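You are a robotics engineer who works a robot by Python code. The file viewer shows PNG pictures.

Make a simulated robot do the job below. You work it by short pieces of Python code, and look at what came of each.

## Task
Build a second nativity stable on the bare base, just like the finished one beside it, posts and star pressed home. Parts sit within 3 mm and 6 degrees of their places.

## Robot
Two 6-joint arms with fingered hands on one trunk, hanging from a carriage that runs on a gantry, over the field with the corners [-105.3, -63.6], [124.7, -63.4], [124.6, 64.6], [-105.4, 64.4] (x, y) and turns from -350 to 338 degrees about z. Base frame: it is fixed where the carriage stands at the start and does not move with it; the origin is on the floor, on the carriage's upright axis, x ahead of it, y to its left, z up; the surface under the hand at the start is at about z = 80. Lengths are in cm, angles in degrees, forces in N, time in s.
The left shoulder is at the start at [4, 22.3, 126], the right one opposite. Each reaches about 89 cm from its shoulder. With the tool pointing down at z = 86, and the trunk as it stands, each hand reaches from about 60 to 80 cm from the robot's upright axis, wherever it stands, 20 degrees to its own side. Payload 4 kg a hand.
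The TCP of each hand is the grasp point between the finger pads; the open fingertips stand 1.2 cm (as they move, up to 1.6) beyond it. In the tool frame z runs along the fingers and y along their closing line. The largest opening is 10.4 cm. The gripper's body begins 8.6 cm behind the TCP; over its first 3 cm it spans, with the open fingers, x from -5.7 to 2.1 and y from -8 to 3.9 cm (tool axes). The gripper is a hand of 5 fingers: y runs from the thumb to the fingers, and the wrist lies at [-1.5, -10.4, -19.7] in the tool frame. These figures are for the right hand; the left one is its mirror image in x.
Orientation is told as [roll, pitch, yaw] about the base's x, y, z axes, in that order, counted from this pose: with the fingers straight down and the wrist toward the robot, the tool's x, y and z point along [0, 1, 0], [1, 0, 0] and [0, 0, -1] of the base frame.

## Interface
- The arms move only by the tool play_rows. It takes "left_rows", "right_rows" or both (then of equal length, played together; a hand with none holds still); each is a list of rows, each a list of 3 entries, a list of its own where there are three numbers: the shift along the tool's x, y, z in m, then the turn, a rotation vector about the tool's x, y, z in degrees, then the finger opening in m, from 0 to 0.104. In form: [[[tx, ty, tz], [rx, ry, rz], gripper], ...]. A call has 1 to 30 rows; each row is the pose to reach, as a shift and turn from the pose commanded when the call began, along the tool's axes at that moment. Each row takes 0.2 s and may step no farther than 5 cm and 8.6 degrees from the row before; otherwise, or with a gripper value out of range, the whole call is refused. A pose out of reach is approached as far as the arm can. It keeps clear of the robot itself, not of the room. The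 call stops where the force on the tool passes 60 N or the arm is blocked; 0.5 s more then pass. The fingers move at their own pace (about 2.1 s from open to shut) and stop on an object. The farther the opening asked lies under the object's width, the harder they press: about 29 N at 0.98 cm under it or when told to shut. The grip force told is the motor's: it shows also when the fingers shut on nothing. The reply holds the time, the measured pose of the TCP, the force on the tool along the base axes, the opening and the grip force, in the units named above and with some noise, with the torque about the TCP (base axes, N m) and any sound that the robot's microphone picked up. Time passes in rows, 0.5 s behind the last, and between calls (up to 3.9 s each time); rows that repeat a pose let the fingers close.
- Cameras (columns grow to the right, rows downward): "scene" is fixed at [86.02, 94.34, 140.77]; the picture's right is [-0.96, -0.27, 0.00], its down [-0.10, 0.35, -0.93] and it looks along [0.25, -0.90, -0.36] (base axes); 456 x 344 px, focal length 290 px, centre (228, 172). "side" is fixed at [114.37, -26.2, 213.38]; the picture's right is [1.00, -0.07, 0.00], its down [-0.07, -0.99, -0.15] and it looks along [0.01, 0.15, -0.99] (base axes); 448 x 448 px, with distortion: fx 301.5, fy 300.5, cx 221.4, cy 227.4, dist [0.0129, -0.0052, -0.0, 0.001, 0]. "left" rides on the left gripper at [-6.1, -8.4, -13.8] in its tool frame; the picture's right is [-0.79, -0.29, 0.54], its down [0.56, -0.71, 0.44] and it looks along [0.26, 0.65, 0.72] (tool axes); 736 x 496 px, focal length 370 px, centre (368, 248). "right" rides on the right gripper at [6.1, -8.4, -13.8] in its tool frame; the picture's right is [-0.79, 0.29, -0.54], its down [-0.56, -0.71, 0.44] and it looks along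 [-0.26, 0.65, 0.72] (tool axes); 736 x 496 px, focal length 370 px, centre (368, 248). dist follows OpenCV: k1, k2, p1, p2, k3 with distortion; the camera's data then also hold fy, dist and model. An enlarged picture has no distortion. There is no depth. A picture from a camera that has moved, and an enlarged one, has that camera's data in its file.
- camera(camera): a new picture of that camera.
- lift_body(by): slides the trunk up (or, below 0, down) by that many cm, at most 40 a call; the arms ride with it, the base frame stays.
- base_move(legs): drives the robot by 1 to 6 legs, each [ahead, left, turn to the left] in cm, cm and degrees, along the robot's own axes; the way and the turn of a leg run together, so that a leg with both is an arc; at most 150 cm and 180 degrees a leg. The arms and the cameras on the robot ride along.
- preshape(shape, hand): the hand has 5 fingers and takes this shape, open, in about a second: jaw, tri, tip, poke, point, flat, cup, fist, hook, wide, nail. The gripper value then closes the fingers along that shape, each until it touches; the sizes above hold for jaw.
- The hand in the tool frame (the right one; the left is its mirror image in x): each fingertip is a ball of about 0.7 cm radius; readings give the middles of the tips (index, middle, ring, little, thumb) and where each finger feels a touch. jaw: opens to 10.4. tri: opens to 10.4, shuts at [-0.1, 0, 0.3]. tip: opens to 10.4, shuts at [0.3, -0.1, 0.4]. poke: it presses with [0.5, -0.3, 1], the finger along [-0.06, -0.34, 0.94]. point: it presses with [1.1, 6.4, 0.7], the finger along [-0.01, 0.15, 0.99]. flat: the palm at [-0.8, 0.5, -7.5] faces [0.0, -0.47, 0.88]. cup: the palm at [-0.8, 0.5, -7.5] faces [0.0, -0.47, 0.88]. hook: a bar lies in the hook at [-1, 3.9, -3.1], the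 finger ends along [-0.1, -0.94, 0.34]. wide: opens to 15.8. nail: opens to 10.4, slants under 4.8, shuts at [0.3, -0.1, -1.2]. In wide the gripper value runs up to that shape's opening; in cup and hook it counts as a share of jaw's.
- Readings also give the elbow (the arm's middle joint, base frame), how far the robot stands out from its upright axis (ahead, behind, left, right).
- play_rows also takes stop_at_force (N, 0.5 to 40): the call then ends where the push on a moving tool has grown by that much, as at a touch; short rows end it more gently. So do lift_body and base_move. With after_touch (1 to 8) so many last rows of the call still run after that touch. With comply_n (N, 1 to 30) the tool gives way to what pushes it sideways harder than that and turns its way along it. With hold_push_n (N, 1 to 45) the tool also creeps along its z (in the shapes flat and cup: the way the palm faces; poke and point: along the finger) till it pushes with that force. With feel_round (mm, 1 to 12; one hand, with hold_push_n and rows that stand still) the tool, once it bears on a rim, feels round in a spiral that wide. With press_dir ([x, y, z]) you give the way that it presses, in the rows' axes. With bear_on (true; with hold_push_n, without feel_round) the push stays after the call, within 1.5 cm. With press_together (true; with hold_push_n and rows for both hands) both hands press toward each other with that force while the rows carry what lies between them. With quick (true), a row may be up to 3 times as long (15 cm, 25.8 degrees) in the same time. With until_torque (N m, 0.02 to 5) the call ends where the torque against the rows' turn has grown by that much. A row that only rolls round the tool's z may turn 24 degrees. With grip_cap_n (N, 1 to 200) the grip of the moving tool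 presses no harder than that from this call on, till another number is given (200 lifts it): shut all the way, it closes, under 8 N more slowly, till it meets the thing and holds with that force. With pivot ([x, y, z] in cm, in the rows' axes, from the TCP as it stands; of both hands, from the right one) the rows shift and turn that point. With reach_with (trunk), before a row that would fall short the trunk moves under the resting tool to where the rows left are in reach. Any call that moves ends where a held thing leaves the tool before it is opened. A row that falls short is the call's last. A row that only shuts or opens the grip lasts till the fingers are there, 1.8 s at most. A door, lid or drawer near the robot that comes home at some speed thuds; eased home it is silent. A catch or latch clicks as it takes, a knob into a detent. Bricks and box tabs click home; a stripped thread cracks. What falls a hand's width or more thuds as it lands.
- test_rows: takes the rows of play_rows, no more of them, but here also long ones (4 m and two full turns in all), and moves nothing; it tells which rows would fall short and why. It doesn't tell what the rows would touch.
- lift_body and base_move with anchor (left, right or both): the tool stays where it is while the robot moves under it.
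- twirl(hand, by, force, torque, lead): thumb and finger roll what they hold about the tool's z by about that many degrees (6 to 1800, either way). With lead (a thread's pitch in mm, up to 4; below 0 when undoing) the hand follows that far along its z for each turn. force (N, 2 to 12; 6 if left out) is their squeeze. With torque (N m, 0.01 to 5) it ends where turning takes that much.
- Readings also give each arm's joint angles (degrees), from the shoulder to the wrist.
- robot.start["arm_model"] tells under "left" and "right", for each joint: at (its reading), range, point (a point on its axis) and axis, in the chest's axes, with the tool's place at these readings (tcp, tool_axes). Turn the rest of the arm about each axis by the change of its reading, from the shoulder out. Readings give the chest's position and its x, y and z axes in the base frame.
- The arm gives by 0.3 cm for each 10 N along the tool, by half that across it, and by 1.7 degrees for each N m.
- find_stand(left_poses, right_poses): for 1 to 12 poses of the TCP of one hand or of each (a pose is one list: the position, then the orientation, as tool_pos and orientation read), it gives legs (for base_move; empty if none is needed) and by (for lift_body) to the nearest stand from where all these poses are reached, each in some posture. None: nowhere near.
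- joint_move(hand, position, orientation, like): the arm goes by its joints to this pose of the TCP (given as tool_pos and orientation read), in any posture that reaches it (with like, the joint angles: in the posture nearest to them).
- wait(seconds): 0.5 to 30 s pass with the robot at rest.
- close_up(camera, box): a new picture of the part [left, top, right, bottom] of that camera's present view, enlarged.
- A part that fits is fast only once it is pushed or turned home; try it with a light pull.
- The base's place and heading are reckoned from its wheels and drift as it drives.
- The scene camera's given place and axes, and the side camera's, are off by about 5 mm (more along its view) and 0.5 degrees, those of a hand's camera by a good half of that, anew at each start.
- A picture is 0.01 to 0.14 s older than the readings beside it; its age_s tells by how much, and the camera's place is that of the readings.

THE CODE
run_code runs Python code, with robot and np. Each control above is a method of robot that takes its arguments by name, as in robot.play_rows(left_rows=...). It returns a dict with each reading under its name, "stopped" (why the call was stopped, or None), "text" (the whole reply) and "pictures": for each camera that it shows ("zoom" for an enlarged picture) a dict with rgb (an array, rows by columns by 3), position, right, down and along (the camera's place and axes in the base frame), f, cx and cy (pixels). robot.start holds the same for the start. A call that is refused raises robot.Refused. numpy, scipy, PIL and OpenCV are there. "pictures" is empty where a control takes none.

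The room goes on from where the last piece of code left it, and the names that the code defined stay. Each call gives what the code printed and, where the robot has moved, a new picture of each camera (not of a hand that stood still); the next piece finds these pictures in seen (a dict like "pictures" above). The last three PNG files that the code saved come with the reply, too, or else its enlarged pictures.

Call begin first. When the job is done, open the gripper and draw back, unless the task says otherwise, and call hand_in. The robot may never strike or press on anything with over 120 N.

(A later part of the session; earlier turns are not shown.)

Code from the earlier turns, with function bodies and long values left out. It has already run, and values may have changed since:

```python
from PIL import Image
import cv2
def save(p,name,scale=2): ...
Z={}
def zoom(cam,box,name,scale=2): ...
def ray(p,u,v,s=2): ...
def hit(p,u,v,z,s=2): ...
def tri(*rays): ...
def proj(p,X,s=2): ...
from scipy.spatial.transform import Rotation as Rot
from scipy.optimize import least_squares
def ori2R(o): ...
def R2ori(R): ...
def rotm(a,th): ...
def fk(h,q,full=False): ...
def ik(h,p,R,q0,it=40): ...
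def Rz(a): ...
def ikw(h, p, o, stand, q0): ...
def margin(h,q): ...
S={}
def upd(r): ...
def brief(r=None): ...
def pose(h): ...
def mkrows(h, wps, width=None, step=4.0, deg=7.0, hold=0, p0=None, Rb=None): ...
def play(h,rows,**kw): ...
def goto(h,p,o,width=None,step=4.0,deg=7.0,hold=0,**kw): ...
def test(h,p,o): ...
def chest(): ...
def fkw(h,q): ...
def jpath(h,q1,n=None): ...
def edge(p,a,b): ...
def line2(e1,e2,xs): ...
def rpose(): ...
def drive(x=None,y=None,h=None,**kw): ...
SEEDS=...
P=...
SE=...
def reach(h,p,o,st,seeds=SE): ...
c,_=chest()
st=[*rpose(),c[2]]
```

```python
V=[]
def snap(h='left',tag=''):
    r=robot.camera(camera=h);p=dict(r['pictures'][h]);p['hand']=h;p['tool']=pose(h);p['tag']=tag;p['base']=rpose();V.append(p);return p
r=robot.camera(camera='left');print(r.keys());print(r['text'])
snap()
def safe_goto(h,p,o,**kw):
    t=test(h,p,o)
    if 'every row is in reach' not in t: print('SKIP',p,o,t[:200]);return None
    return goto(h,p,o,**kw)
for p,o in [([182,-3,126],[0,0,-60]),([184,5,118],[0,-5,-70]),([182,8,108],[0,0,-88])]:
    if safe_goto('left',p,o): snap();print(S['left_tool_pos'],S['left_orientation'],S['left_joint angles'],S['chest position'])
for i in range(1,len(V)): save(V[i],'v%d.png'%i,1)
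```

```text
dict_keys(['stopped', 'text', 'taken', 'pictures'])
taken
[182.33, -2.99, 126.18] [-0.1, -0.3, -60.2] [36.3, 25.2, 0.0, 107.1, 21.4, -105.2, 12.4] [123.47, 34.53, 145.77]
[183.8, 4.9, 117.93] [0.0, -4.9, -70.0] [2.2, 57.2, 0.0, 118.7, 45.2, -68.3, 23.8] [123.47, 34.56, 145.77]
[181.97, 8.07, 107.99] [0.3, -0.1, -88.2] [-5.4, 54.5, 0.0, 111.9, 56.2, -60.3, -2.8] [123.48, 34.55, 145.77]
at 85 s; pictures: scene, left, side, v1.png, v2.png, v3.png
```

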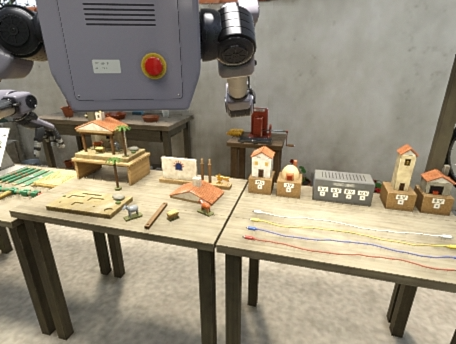

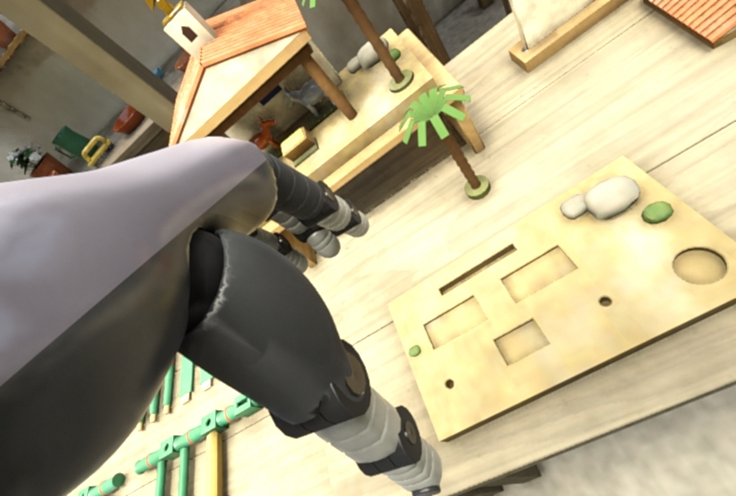

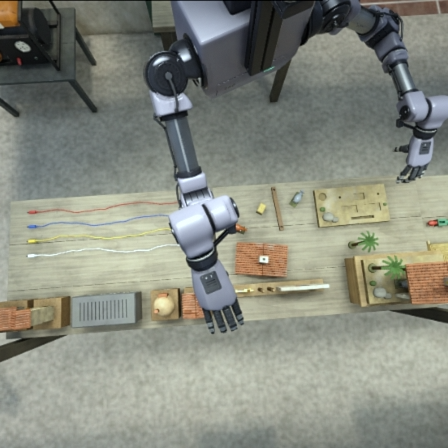

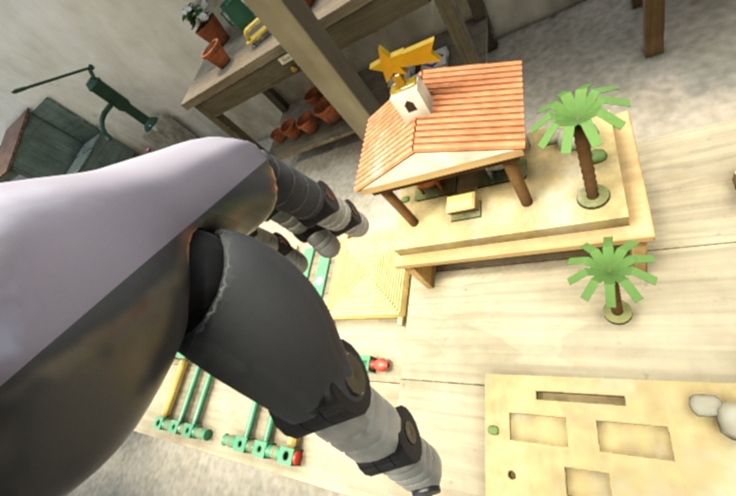

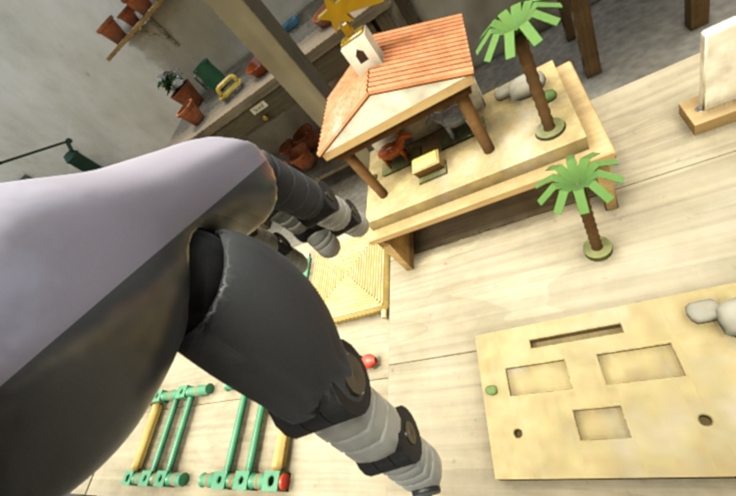

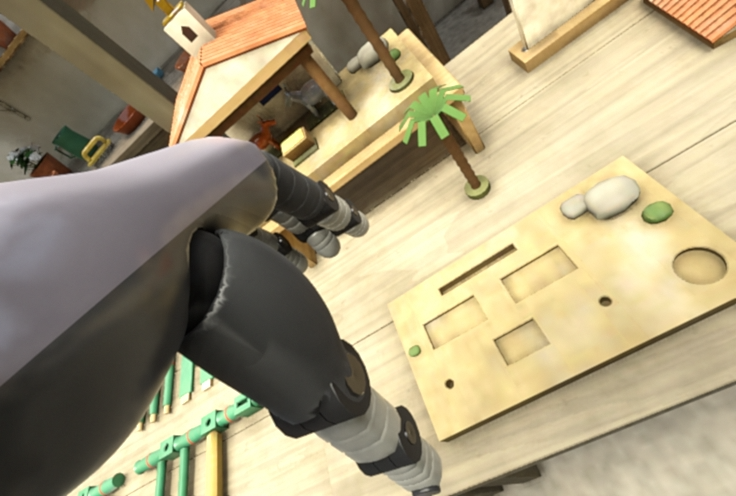

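```python
def oriY(yaw,pitch=0,roll=0): return [roll,pitch,yaw]
n0=len(V)
for p,o in [([184,6,98],[0,0,-88]),([180,4,94],[0,0,-110]),([176,3,94],[0,12,-88]),([183,2,95],[0,0,-55]),([178,5,96],[0,0,-30]),([180,3,100],[15,10,-70]),([176,4,98],[-15,10,-90]),([183,4,90],[0,0,-88]),([172,4,90],[0,0,-88])]:
    if safe_goto('left',p,o): snap();print(S['left_tool_pos'],S['left_orientation'],S['left_joint angles'],S['chest position'])
def sheet(ps,name,cols=3,scale=0.66):
    ims=[Image.fromarray(np.asarray(p['rgb'] if isinstance(p,dict) else p).astype(np.uint8)) for p in ps]
    w,h=int(ims[0].width*scale),int(ims[0].height*scale);rows=-(-len(ims)//cols)
    o=Image.new('RGB',(w*cols,h*rows))
    for i,im in enumerate(ims): o.paste(im.resize((w,h),Image.LANCZOS),((i%cols)*w,(i//cols)*h))
    o.save(name)
sheet(V[n0:],'sheet.png')
```

```text
[183.94, 6.09, 98.09] [-0.4, 0.2, -87.5] [3.4, 37.4, 0.0, 92.6, 50.2, -60.8, -20.8] [123.47, 34.55, 145.77]
[179.94, 3.91, 93.69] [0.1, 0.0, -110.5] [10.3, 30.4, 0.0, 82.2, 57.9, -68.5, -51.1] [123.47, 34.54, 145.77]
[175.98, 3.08, 94.04] [0.0, 12.1, -87.3] [9.9, 18.2, 0.0, 89.8, 26.6, -76.2, -19.9] [123.48, 34.54, 145.77]
[183.16, 2.01, 95.07] [0.0, -0.3, -55.4] [7.6, 20.6, 0.0, 86.9, 12.5, -58.3, 13.3] [123.46, 34.55, 145.77]
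[177.75, 5.0, 96.19] [0.1, -0.1, -29.9] [1.4, 10.1, 0.0, 96.6, -13.8, -69.3, 42.0] [123.48, 34.55, 145.77]
[180.08, 2.92, 99.98] [15.0, 10.1, -70.2] [11.0, 14.8, 0.0, 95.7, 3.4, -78.7, -7.6] [123.48, 34.54, 145.77]
[176.08, 4.02, 97.82] [-14.9, 10.0, -89.9] [11.0, 28.8, 0.0, 90.5, 50.4, -80.2, -15.2] [123.46, 34.54, 145.77]
[182.85, 4.15, 90.27] [-0.5, 0.2, -87.8] [8.9, 27.6, 0.0, 76.8, 46.5, -55.0, -32.4] [123.48, 34.54, 145.77]
[172.19, 4.04, 89.96] [0.3, -0.1, -88.0] [-1.5, 16.7, 0.0, 93.9, 29.9, -57.3, -22.8] [123.5, 34.55, 145.77]
at 96 s; pictures: scene, left, side, sheet.png
```

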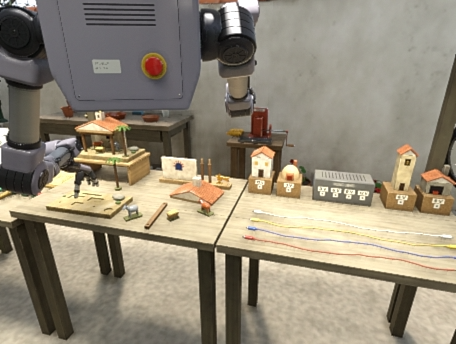

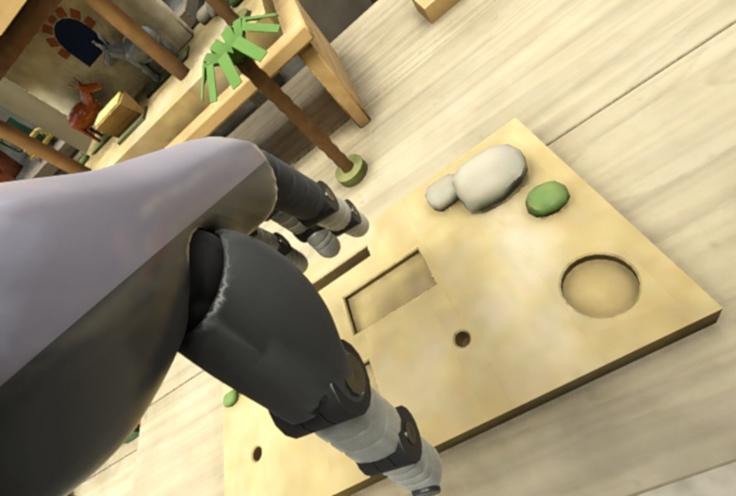

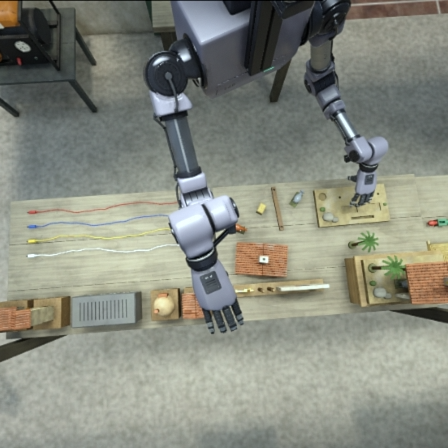

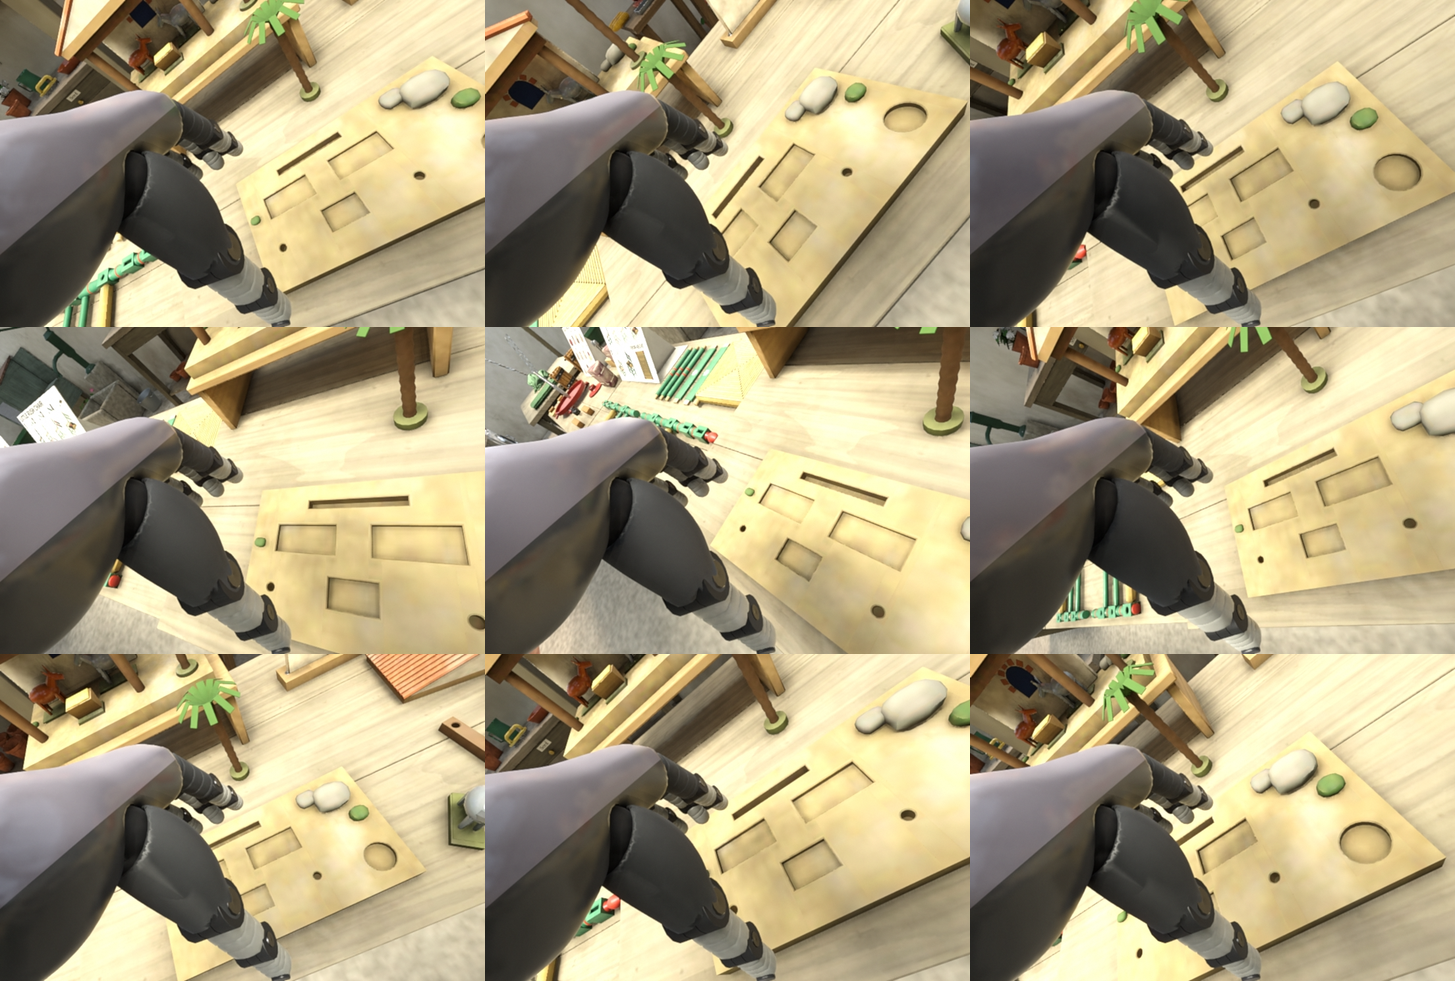

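```python
def camR(p): return np.array([p['right'],p['down'],p['along']],float).T
def projN(p,X):
    d=(np.asarray(X,float)-p['position'])@camR(p)
    return np.stack([p['cx']+p['f']*d[...,0]/d[...,2],p['cy']+p.get('fy',p['f'])*d[...,1]/d[...,2]],-1)
def rectify(p,x0,x1,y0,y1,z,s=20,grid=0):
    xs=x0+(np.arange(int((x1-x0)*s))+.5)/s;ys=y1-(np.arange(int((y1-y0)*s))+.5)/s
    X,Y=np.meshgrid(xs,ys);uv=projN(p,np.stack([X,Y,np.full_like(X,z)],-1))-0.5
    im=cv2.remap(np.asarray(p['rgb']).astype(np.uint8),uv[...,0].astype(np.float32),uv[...,1].astype(np.float32),cv2.INTER_CUBIC)
    if grid:
        for x in np.arange(np.ceil(x0/grid)*grid,x1,grid):
            u=int((x-x0)*s);im[::4,u]=(0,0,255);cv2.putText(im,'%g'%x,(u+2,12),0,0.4,(255,0,0),1)
        for y in np.arange(np.ceil(y0/grid)*grid,y1,grid):
            v=min(int((y1-y)*s),im.shape[0]-1);im[v,::4]=(0,0,255);cv2.putText(im,'%g'%y,(2,v-2),0,0.4,(255,0,0),1)
    return im
for p in V[:5]:
    pt,Rt=p['tool'];print(Rt.T@(p['position']-pt),np.round(Rt.T@camR(p),4).T.ravel().tolist())
sheet([rectify(V[i],156,194,-12,12,82.3,grid=5) for i in (3,4,5,6,7,8)],'rect.png',cols=2,scale=1)
```

```text
[ -6.05  -8.32 -13.83] [-0.7892, -0.2882, 0.5422, 0.5587, -0.7033, 0.4395, 0.2547, 0.6499, 0.7162]
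[ -6.2   -8.35 -13.82] [-0.789, -0.2879, 0.5427, 0.5575, -0.7066, 0.4357, 0.258, 0.6464, 0.718]
[ -6.17  -8.45 -13.69] [-0.7898, -0.2874, 0.5418, 0.5566, -0.707, 0.4362, 0.2578, 0.6461, 0.7183]
[ -6.16  -8.39 -13.76] [-0.7896, -0.2871, 0.5424, 0.5565, -0.7075, 0.4357, 0.2586, 0.6459, 0.7183]
[ -6.25  -8.35 -13.77] [-0.788, -0.2911, 0.5425, 0.5595, -0.7063, 0.4337, 0.2569, 0.6453, 0.7195]
at 96 s; pictures: rect.png
```

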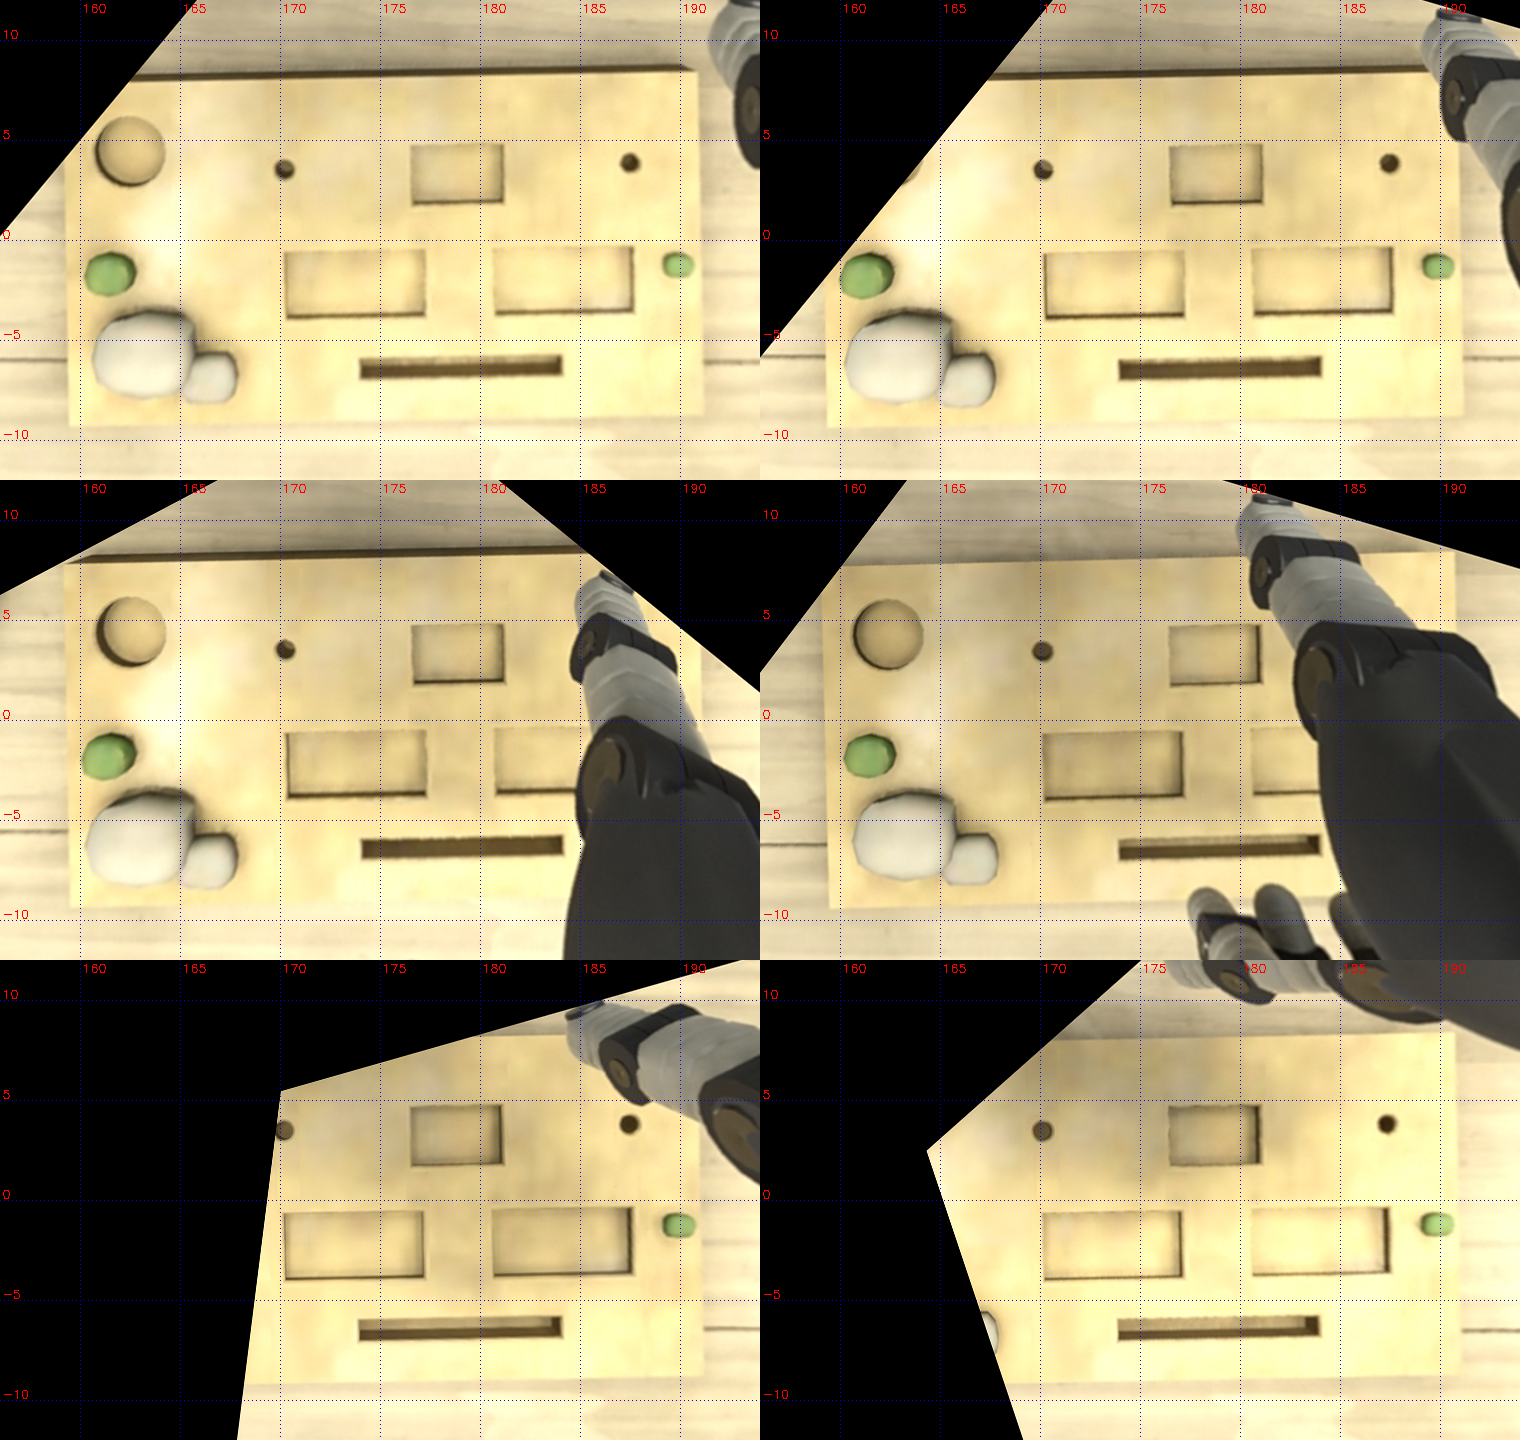

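```python
from scipy.ndimage import map_coordinates, gaussian_filter
def rect_pts(cx,cy,lx,ly,n=6):
    P=[];N=[]
    for t in np.linspace(-.38,.38,n):
        P+=[[cx+t*lx,cy+ly/2],[cx+t*lx,cy-ly/2],[cx+lx/2,cy+t*ly],[cx-lx/2,cy+t*ly]];N+=[[0,1],[0,-1],[1,0],[-1,0]]
    return P,N
def circ_pts(cx,cy,r,n=16):
    a=np.arange(n)*2*np.pi/n;return np.c_[cx+r*np.cos(a),cy+r*np.sin(a)].tolist(),np.c_[np.cos(a),np.sin(a)].tolist()
# base frame: origin midway between the post holes
G0=dict(hs=8.63,hr=0.48,mg=[0.07,-0.35,4.65,3.05],dk=[-5.15,-5.75,7.05,3.35],ox=[5.25,-5.75,7.05,3.35],sl=[0.05,-10.05,10.15,1.1],pl=[-16.3,1.1,1.75])
def gvec(g): return np.r_[g['hs'],g['hr'],g['mg'],g['dk'],g['ox'],g['sl'],g['pl']]
def gdict(v): return dict(hs=v[0],hr=v[1],mg=v[2:6],dk=v[6:10],ox=v[10:14],sl=v[14:18],pl=v[18:21])
def base_pts(g,use=('h1','h2','mg','dk','ox','sl','pl')):
    P=[];N=[]
    for k in use:
        if k=='h1': a=circ_pts(-g['hs'],0,g['hr'])
        elif k=='h2': a=circ_pts(g['hs'],0,g['hr'])
        elif k=='pl': a=circ_pts(*g['pl'])
        else: a=rect_pts(*g[k])
        P+=a[0];N+=a[1]
    return np.c_[P,np.zeros(len(P))],np.c_[N,np.zeros(len(N))]
MOUNT={'left':np.zeros(6),'right':np.zeros(6)}
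def corr(p,m=None):
    if m is None: m=MOUNT.get(p.get('hand'),np.zeros(6))
    R=camR(p);U,_,Vt=np.linalg.svd(R);R=U@Vt;q=dict(p);q['position']=np.array(p['position'])+R@m[:3];R=R@Rot.from_rotvec(np.radians(m[3:])).as_matrix()
    q['right'],q['down'],q['along']=R.T;q['hand']=None;return q
def edge_search(p,X,Nw,rng=4,pol=1,thr=3,yellow=True,chan=None):
    if '_g' not in p or chan is not None:
        im=np.asarray(p['rgb']).astype(float);g=gaussian_filter(im.mean(2) if chan is None else im@np.array(chan),0.7)
        if chan is None: p['_g']=g;p['_y']=gaussian_filter((im[...,0]-im[...,2])/(im[...,0]+10),1)
    else: g=p['_g']
    q=corr(p);uv=projN(q,X);T=np.cross(Nw,[0,0,1.]) if not isinstance(Nw,tuple) else Nw[1]
    if isinstance(Nw,tuple): Nw=Nw[0]
    t=projN(q,X+0.05*T)-uv;t/=np.linalg.norm(t,axis=1)[:,None];n=np.c_[t[:,1],-t[:,0]]
    n*=np.sign(np.sum(n*(projN(q,X+0.05*Nw)-uv),1))[:,None]
    s=np.arange(-rng,rng+.01,0.25);pr=0
    for k in(-1,0,1):
        c=uv[:,None]+n[:,None]*s[None,:,None]+k*t[:,None]-0.5
        pr=pr+map_coordinates(g,[c[...,1],c[...,0]],order=1,mode='nearest')/3
    d=np.gradient(pr,0.25,axis=1);d=np.abs(d) if pol==0 else d*pol
    d=gaussian_filter(d,(0,1.5));j=d.argmax(1);ok=(d.max(1)>thr)&(j>0)&(j<len(s)-1)
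    H,W=g.shape;ok&=(uv[:,0]>rng+2)&(uv[:,0]<W-rng-2)&(uv[:,1]>rng+2)&(uv[:,1]<H-rng-2)
    if yellow:
        c=uv[:,None]+n[:,None]*s[None,:,None]*1.5-0.5
        ok&=map_coordinates(p['_y'],[c[...,1],c[...,0]],order=1,mode='nearest').min(1)>0.12
    return uv+n*s[j][:,None],n,ok
def bworld(B,P): return P@Rz(B[3]).T+B[:3]
B=np.array([178.85,3.72,82.3,1.15]);G=gdict(gvec(G0))
CV=[p for p in V[1:13]]
for it in range(3):
    Pm,Nm=base_pts(G);obs=[edge_search(p,bworld(B,Pm),Nm@Rz(B[3]).T,rng=4 if it==0 else 3) for p in CV]
    def res(x):
        Pm,_=base_pts(gdict(x[10:]));X=bworld(x[:4],Pm);o=[]
        for p,(uv,n,ok) in zip(CV,obs): o.append(np.sum((projN(corr(p,x[4:10]),X)-uv)*n,1)[ok])
        return np.r_[np.concatenate(o),x[4:7]/0.6,x[7:10]/0.6]
    x0=np.r_[B,MOUNT['left'],gvec(G)];print('before',np.median(np.abs(res(x0))))
    f=least_squares(res,x0,loss='soft_l1',f_scale=0.4);B=f.x[:4];MOUNT['left']=f.x[4:10];G=gdict(f.x[10:])
    print(len(f.fun),np.median(np.abs(f.fun)),B,MOUNT['left'])
print(G)
print([round(float(np.median(np.abs(np.sum((projN(corr(p),bworld(B,base_pts(G)[0]))-uv)*n,1)[ok]))),2) for p,(uv,n,ok) in zip(CV,obs)])
print(np.sqrt(np.diag(np.linalg.inv(f.jac.T@f.jac)))[:10]*0.4)
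```

```text
before 1.0000000000000444
1362 0.5039532663363042 [178.89   3.51  82.29   1.67] [ 0.1  -0.23 -0.01 -0.35 -0.48 -0.47]
before 0.5000000000000044
1363 0.5259764995638233 [178.88   3.51  82.21   1.66] [ 0.12 -0.17 -0.04 -0.28 -0.51 -0.5 ]
before 0.500000000000004
1359 0.5125859932766077 [178.88   3.51  82.19   1.65] [ 0.13 -0.15 -0.03 -0.25 -0.49 -0.5 ]
{'hs': np.float64(8.688492650058686), 'hr': np.float64(0.4712847333581664), 'mg': array([-0.02, -0.37,  4.67,  3.06]), 'dk': array([-5.26, -5.84,  7.09,  3.42]), 'ox': array([ 5.22, -5.82,  7.1 ,  3.44]), 'sl': array([ -0.  , -10.1 ,  10.19,   1.07]), 'pl': array([-16.43,   0.99,   1.79])}
[0.26, 0.79, 0.5, 0.54, 0.29, 0.57, 0.47, 0.48, 0.81, 0.26, 0.99, 1.73]
[0.01 0.01 0.02 0.04 0.01 0.02 0.02 0.02 0.02 0.02]
at 96 s; pictures: none, as the robot has not moved
```

```python
def pert(p,e):
    # small error of the tool pose (about the TCP), world axes
    q=dict(p);pt=p['tool'][0];dR=Rot.from_rotvec(np.radians(e[3:])).as_matrix()
    q['position']=pt+dR@(np.array(p['position'])-pt)+e[:3]
    for k in('right','down','along'): q[k]=dR@p[k]
    return q
def calib(CV,h,B,G,E=None,freeG=True,sp=0.06,sr=0.12,its=3,use=('h1','h2','mg','dk','ox','sl','pl')):
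    n=len(CV);E=np.zeros((n,6)) if E is None else E
    for it in range(its):
        Pm,Nm=base_pts(G,use);obs=[]
        for p,e in zip(CV,E):
            q=pert(p,e);obs.append(edge_search(q,bworld(B,Pm),Nm@Rz(B[3]).T,rng=4 if it==0 else 2.5));p['_g']=q['_g'];p['_y']=q['_y']
        g0=gvec(G)
        def res(x):
            Pm,_=base_pts(gdict(x[10:31]),use);X=bworld(x[:4],Pm);o=[];Ee=x[31:].reshape(n,6)
            for p,e,(uv,nn,ok) in zip(CV,Ee,obs):
                r=np.sum((projN(corr(pert(p,e),x[4:10]),X)-uv)*nn,1)[ok]/0.5
                o.append(np.sign(r)*np.sqrt(2*(np.sqrt(1+r*r)-1)))
            return np.r_[np.concatenate(o),x[4:7]/0.25,x[7:10]/0.3,(Ee/np.r_[[sp]*3,[sr]*3]).ravel(),(x[10:31]-g0)/(1 if freeG else 1e-3)]
        f=least_squares(res,np.r_[B,MOUNT[h],g0,E.ravel()],max_nfev=15);B=f.x[:4];MOUNT[h]=f.x[4:10];G=gdict(f.x[10:31]);E=f.x[31:].reshape(n,6)
        print(len(f.fun),np.median(np.abs(f.fun))*0.5,B,MOUNT[h])
    print('sd',np.sqrt(np.diag(np.linalg.inv(f.jac.T@f.jac)))[:10])
    return B,G,E
B,G,E=calib(CV,'left',B,G)
print(G);print(E)
for p in CV:
    pt,Rt=p['tool'];print(Rt.T@(p['position']-pt),np.degrees(Rot.from_matrix((CV[0]['tool'][1].T@camR(CV[0])).T@Rt.T@camR(p)).as_rotvec()),p.get('age_s'))
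```

```text
1465 0.18833245910966645 [178.9    3.53  82.23   1.46] [ 0.03 -0.15  0.1  -0.25 -0.23 -0.35]
1510 0.2154939531449921 [178.9    3.53  82.28   1.45] [ 0.02 -0.14  0.12 -0.22 -0.21 -0.32]
1521 0.23446799953996597 [178.9    3.54  82.28   1.45] [ 0.02 -0.13  0.13 -0.22 -0.2  -0.33]
sd [0.06 0.06 0.13 0.18 0.08 0.09 0.1  0.12 0.1  0.13]
{'hs': np.float64(8.632342856133171), 'hr': np.float64(0.47540178547572787), 'mg': array([-0.01, -0.39,  4.64,  3.04]), 'dk': array([-5.22, -5.8 ,  7.04,  3.41]), 'ox': array([ 5.19, -5.8 ,  7.04,  3.43]), 'sl': array([ -0.  , -10.03,  10.12,   1.06]), 'pl': array([-16.33,   1.01,   1.77])}
[[ 0.01  0.02 -0.08  0.06 -0.04  0.13]
 [ 0.03 -0.04  0.07 -0.15 -0.07  0.04]
 [-0.01 -0.   -0.02 -0.01 -0.02 -0.05]
 [ 0.04 -0.   -0.05  0.05 -0.03 -0.05]
 [ 0.02 -0.03  0.01 -0.01 -0.01 -0.12]
 [ 0.08  0.03  0.1  -0.04 -0.1  -0.32]
 [ 0.01  0.04  0.04  0.07  0.05 -0.02]
 [-0.01 -0.01  0.08 -0.04 -0.06 -0.11]
 [ 0.05 -0.05 -0.01 -0.16  0.02  0.48]
 [ 0.05  0.04 -0.01  0.07 -0.03  0.03]
 [-0.08 -0.02  0.03  0.04  0.09 -0.05]
 [-0.18  0.03 -0.17  0.06  0.08  0.06]]
[ -6.2   -8.35 -13.82] [ 0. -0.  0.] 0.109
[ -6.17  -8.45 -13.69] [-0.01  0.03 -0.06] 0.104
[ -6.16  -8.39 -13.76] [-0.05 -0.01 -0.06] 0.101
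[ -6.25  -8.35 -13.77] [-0.04  0.11  0.16] 0.097
[ -6.2   -8.38 -13.81] [ 0.06 -0.09 -0.02] 0.093
[ -6.27  -8.37 -13.79] [0.12 0.13 0.01] 0.089
[ -6.19  -8.34 -13.81] [-0.01  0.12  0.01] 0.083
[ -6.1   -8.38 -13.58] [ 0.    0.09 -0.21] 0.112
[ -6.19  -8.45 -13.68] [0.03 0.02 0.05] 0.107
[ -6.19  -8.47 -13.78] [ 0.09  0.14 -0.11] 0.102
[ -6.    -8.41 -13.59] [ 0.09 -0.01  0.06] 0.114
[ -6.05  -8.27 -13.83] [0.1  0.01 0.05] 0.094
at 96 s; pictures: none, as the robot has not moved
```

```python
def wait(s=0.5): return upd(robot.wait(seconds=s))
def snap(h='left',tag='',settle=0.5):
    if settle: wait(settle)
    r=robot.camera(camera=h);p=dict(r['pictures'][h]);p['hand']=h;p['tool']=pose(h);p['tag']=tag;p['base']=rpose();V.append(p);return p
def zsnap(h,X,half,tag=''):
    # enlarged picture round the world point X; half = half width in px
    p=V[-1] if V[-1]['hand']==h else snap(h,settle=0)
    uv=projN(corr(p),X);hw=half;hh=half*496/736
    u=float(np.clip(uv[0],hw,736-hw));v=float(np.clip(uv[1],hh,496-hh))
    r=robot.close_up(camera=h,box=[int(u-hw),int(v-hh),int(u+hw),int(v+hh)]);z=dict(r['pictures']['zoom']);z['hand']=h;z['tool']=pose(h);z['tag']=tag;Z[tag]=z
    if tag: save(z,tag+'.png',1.5)
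    return z
goto('left',[180,6,100],[0,0,-88])
safe_goto('left',[197,-2,96],[0,-35,-80]);snap();brief()
zsnap('left',[190,-34,104],130,'m1')
safe_goto('left',[197,-4,112],[0,-30,-80]);snap();brief()
zsnap('left',[190,-34,112],130,'m2')
```

```text
t 100.0 robot [123.57, 34.12, -67.9] chest [123.48, 34.54, 145.77] stopped None
left [196.59, -1.85, 95.89] [0.3, -34.5, -80.3] F [0.4, 0.1, 0.4] w 10.39 g 0.1 q [34.0, 36.8, 0.0, 27.8, 114.5, -43.7, -98.7]
right [115.33, -32.71, 141.15] [-2.8, -20.4, -69.9] F [-0.4, -0.1, -0.1] w 10.37 g 0.1 q [50.2, 10.1, 0.0, 115.4, 6.3, -108.2, 2.6]
t 102.0 robot [123.57, 34.12, -67.9] chest [123.47, 34.55, 145.77] stopped None
left [197.04, -4.24, 111.97] [-0.1, -29.8, -80.0] F [0.2, -0.3, -0.1] w 10.39 g 0.0 q [21.7, 44.0, 0.0, 74.8, 74.5, -40.4, -36.1]
right [115.34, -32.7, 141.14] [-2.8, -20.4, -69.9] F [0.5, 0.1, 0.2] w 10.37 g 0.0 q [50.2, 10.1, 0.0, 115.4, 6.3, -108.2, 2.6]
at 102 s; pictures: scene, left, side, m1.png, m2.png
```

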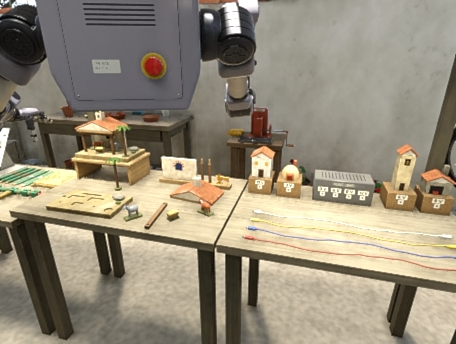

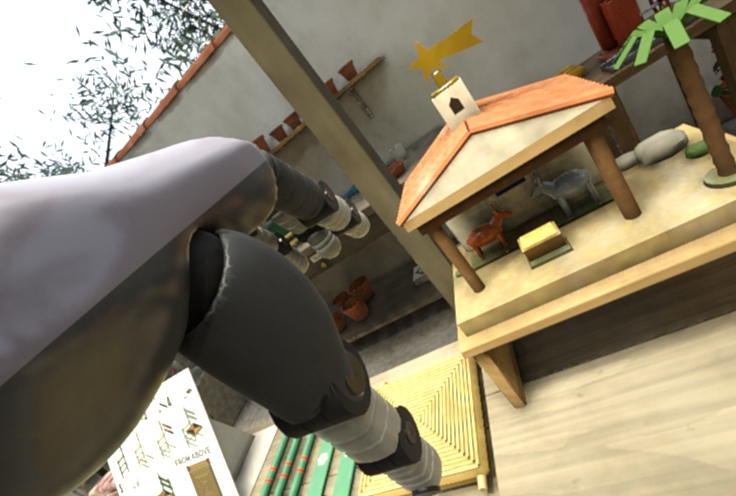

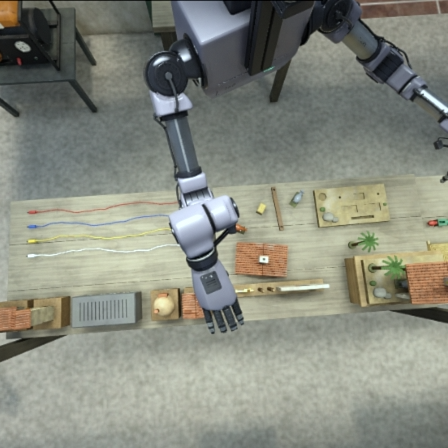

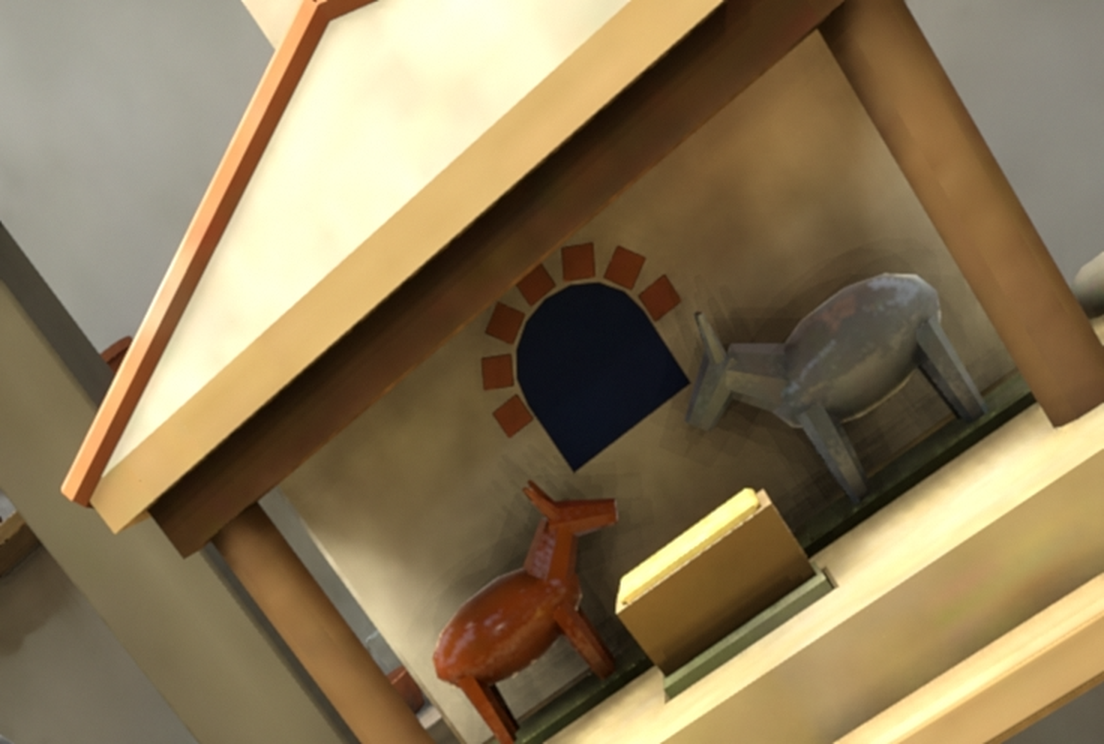

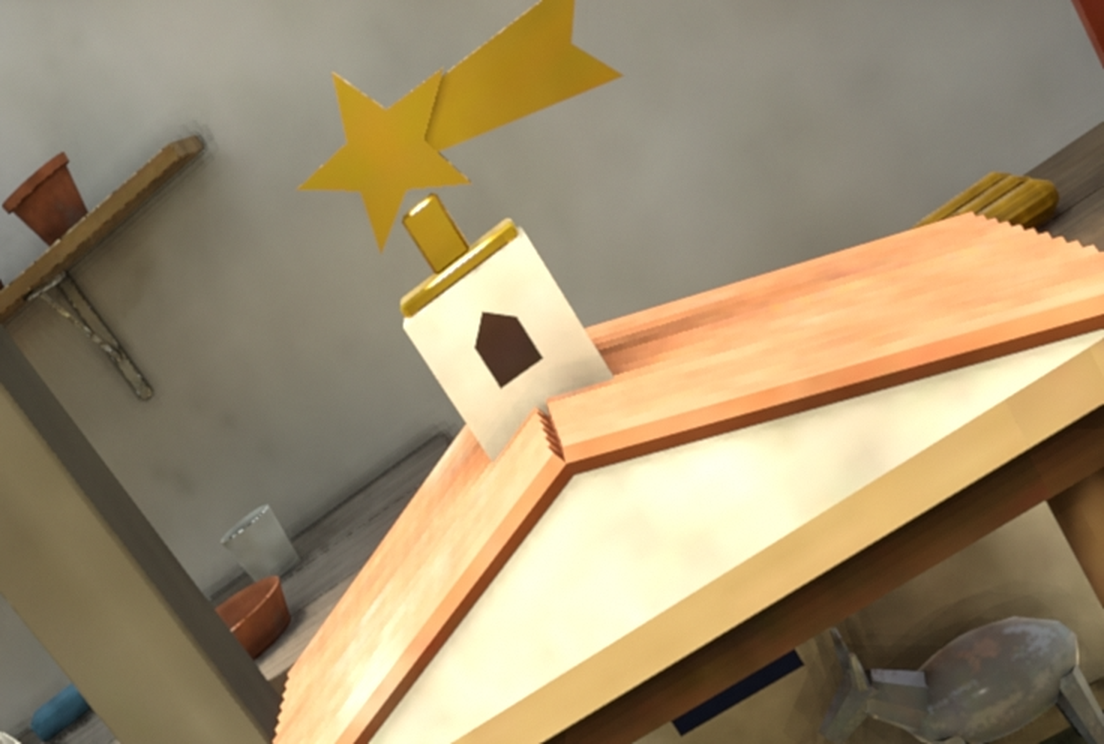

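```python
goto('left',[176,0,112],[0,0,-75])
drive(h=-112)
brief()
n0=len(V)
for p,o in [([148,-4,100],[0,0,-90]),([138,-6,98],[0,0,-100]),([146,-22,106],[0,0,-90]),([134,-24,104],[0,0,-100])]:
    if safe_goto('left',p,o): snap();print(len(V)-1,S['left_tool_pos'],S['left_orientation'],S['left_joint angles'],S['chest position'])
sheet(V[n0:],'sheet.png',cols=2,scale=1)
```

```text
drive -> [ 123.46   34.55 -111.87] None
t 106.6 robot [123.58, 34.58, -111.6] chest [123.46, 34.55, 145.77] stopped None
left [137.26, -26.83, 112.23] [0.1, -0.2, -118.9] F [0.2, 0.3, -0.2] w 10.39 g 0.1 q [12.8, 24.6, 0.0, 114.8, 26.4, -87.9, 4.3]
right [70.97, -8.21, 141.18] [-2.7, -20.4, -113.9] F [1.0, 0.5, 0.1] w 10.37 g 0.0 q [50.2, 10.2, 0.0, 115.5, 6.4, -108.2, 2.7]
15 [147.95, -3.76, 99.95] [-0.2, -0.1, -89.7] [-43.8, 27.0, 0.0, 133.6, -7.6, -59.5, 48.6] [123.47, 34.54, 145.77]
16 [137.83, -6.37, 98.17] [0.2, -0.1, -100.5] [-26.3, -1.9, 0.0, 128.2, -8.6, -65.4, 11.0] [123.47, 34.55, 145.77]
17 [146.51, -21.92, 105.68] [-0.3, 0.5, -89.7] [-7.6, 32.5, 0.0, 119.2, 11.9, -77.5, 37.2] [123.47, 34.55, 145.77]
18 [134.0, -23.98, 103.9] [0.3, -0.2, -99.9] [6.4, 4.7, 0.0, 109.4, -3.4, -79.4, 12.3] [123.47, 34.55, 145.77]
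at 114 s; pictures: scene, right, left, side, sheet.png
```

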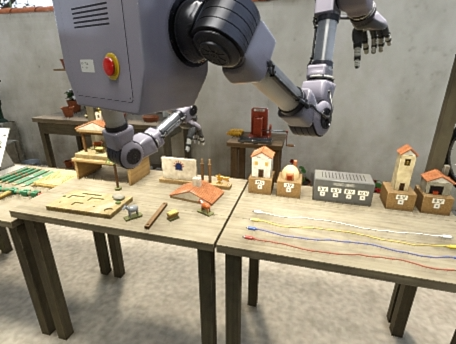

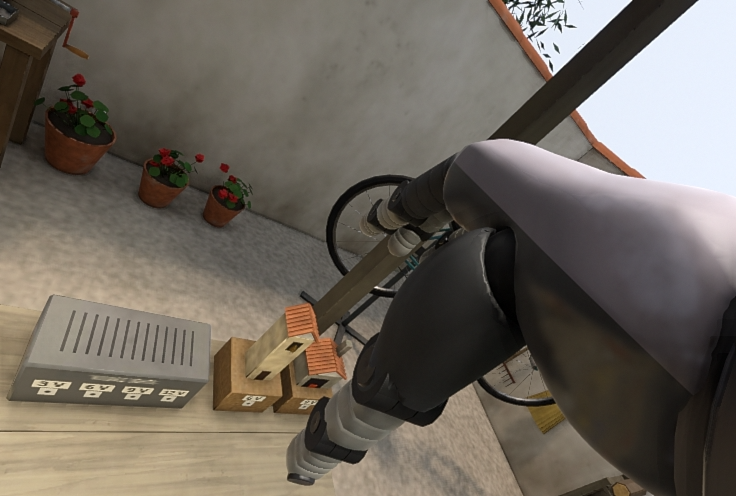

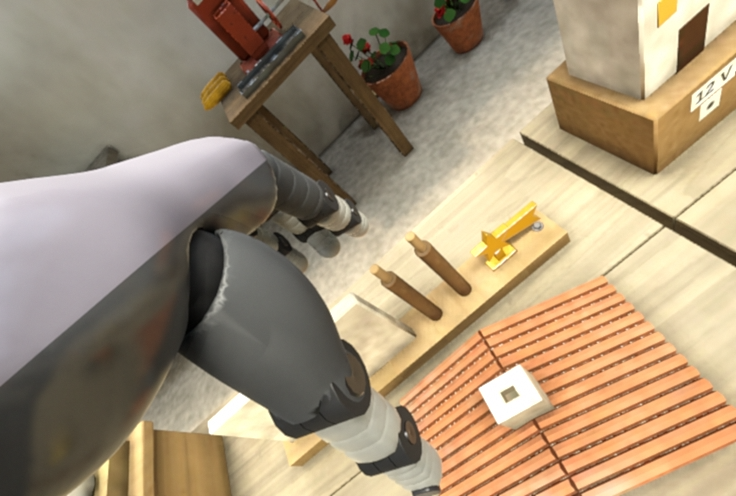

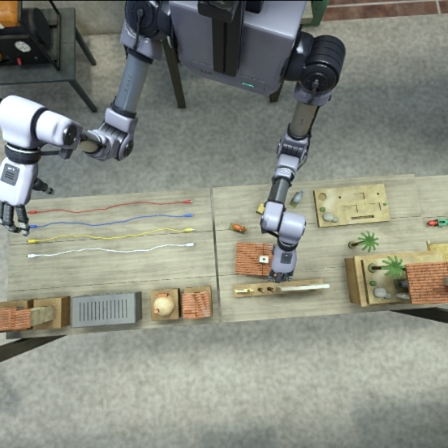

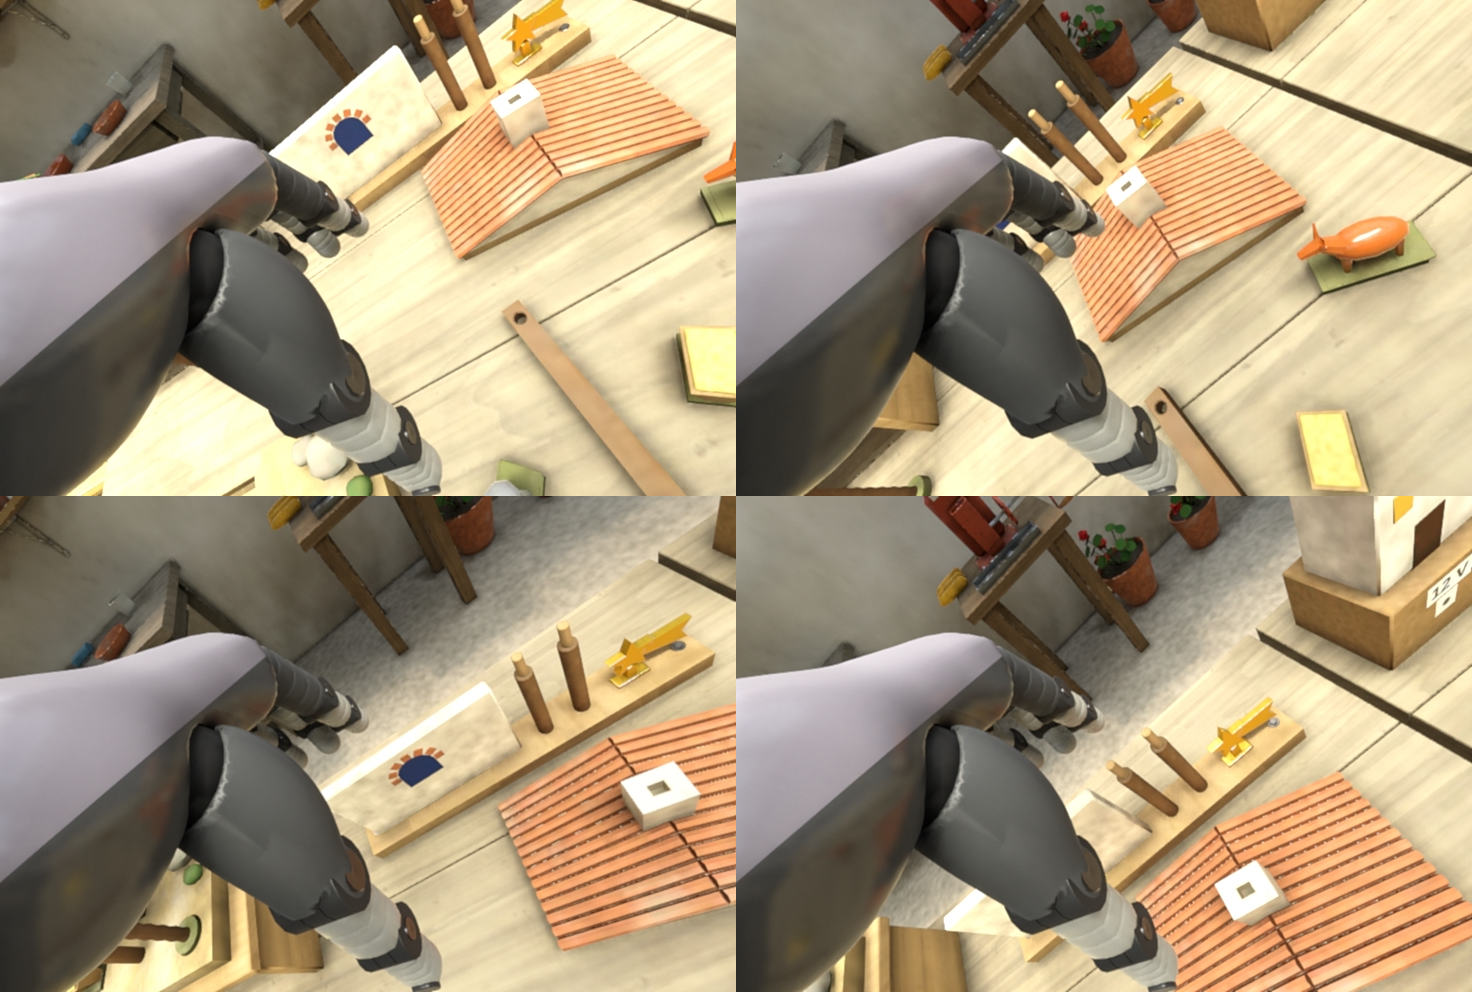

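```python
goto('left',[138,-10,100],[0,0,-100])
r=upd(robot.preshape(shape='tri',hand='left'));print(S['left_fingertips'],S['left_width'])
def grip(h,w,n=1,**kw):
    r=play(h,[[[0,0,0],[0,0,0],w]]*n,**kw);return r
for w in (0.07,0.05,0.03,0.015,0.0):
    grip('left',w,2);print(w,S['left_width'],S['left_grip_force'],S['left_fingertips'])
    if w==0.03: snap();save(V[-1],'tri3.png',1)
grip('left',0.06,2)
st=lambda h=None,x=None,z=None:[rpose()[0] if x is None else x,rpose()[1],rpose()[2] if h is None else h,chest()[0][2] if z is None else z]
for hd in(-112,-125,-135):
  for y in(-30,-210):
    print(hd,y,reach('left',[134,1,83],[0,0,y],st(hd)),reach('left',[134,1,83],[0,0,y],st(hd,x=112)))
```

```text
[[-1.07, 5.78, 0.24], [0.97, 5.86, 0.43], [2.61, -0.68, -5.31], [4.2, -1.11, -5.57], [-0.01, -5.91, 0.2]] 10.41
0.07 6.95 0.0 [[-0.88, 4.12, 0.51], [1.03, 4.26, 0.45], [2.65, -0.74, -5.57], [4.2, -1.01, -6.21], [-0.04, -4.2, 0.29]]
0.05 4.98 0.1 [[-0.89, 3.17, 0.37], [0.97, 3.17, 0.4], [2.65, -0.74, -5.57], [4.25, -1.06, -6.13], [0.01, -3.28, 0.24]]
0.03 2.95 0.0 [[-0.83, 2.24, 0.41], [0.98, 2.19, 0.41], [2.59, -0.69, -5.51], [4.22, -1.0, -6.2], [0.05, -2.32, 0.28]]
0.015 1.67 0.0 [[-0.65, 1.38, 0.4], [0.97, 1.49, 0.45], [2.62, -0.7, -5.5], [4.22, -1.0, -6.2], [0.0, -1.56, 0.16]]
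0.0 0.01 28.8 [[-0.56, 0.55, 0.35], [1.0, -0.04, 0.16], [2.54, -0.66, -6.02], [4.18, -0.98, -6.5], [0.01, -0.07, 0.05]]
-112 -30 [-20.5  -21.58   0.    84.86 -63.1  -66.62 101.47] [-27.02  -6.89   0.    93.76 -47.12 -66.59  98.13]
-112 -210 [-12.24   8.9    0.    97.75  45.42 -90.42 -98.18] [ -19.15   27.86    0.     96.82   64.2   -82.39 -101.67]
-125 -30 [-25.7  -15.57   0.    91.3  -54.17 -73.36 108.73] [-35.65  -0.73   0.    98.36 -39.95 -71.31 110.8 ]
-125 -210 [-25.9   22.14   0.   104.72  58.29 -73.94 -88.98] [-37.11  41.13   0.   101.19  79.22 -59.88 -98.24]
-135 -30 [-30.71 -11.16   0.    95.57 -47.32 -77.85 116.05] [-42.9    2.79   0.   100.71 -34.84 -73.23 121.67]
-135 -210 [-37.84  31.09   0.   107.81  66.42 -57.65 -84.33] [ -50.71   48.      0.    101.89   91.95  -42.51 -101.52]
at 125 s; pictures: scene, left, side, tri3.png
```

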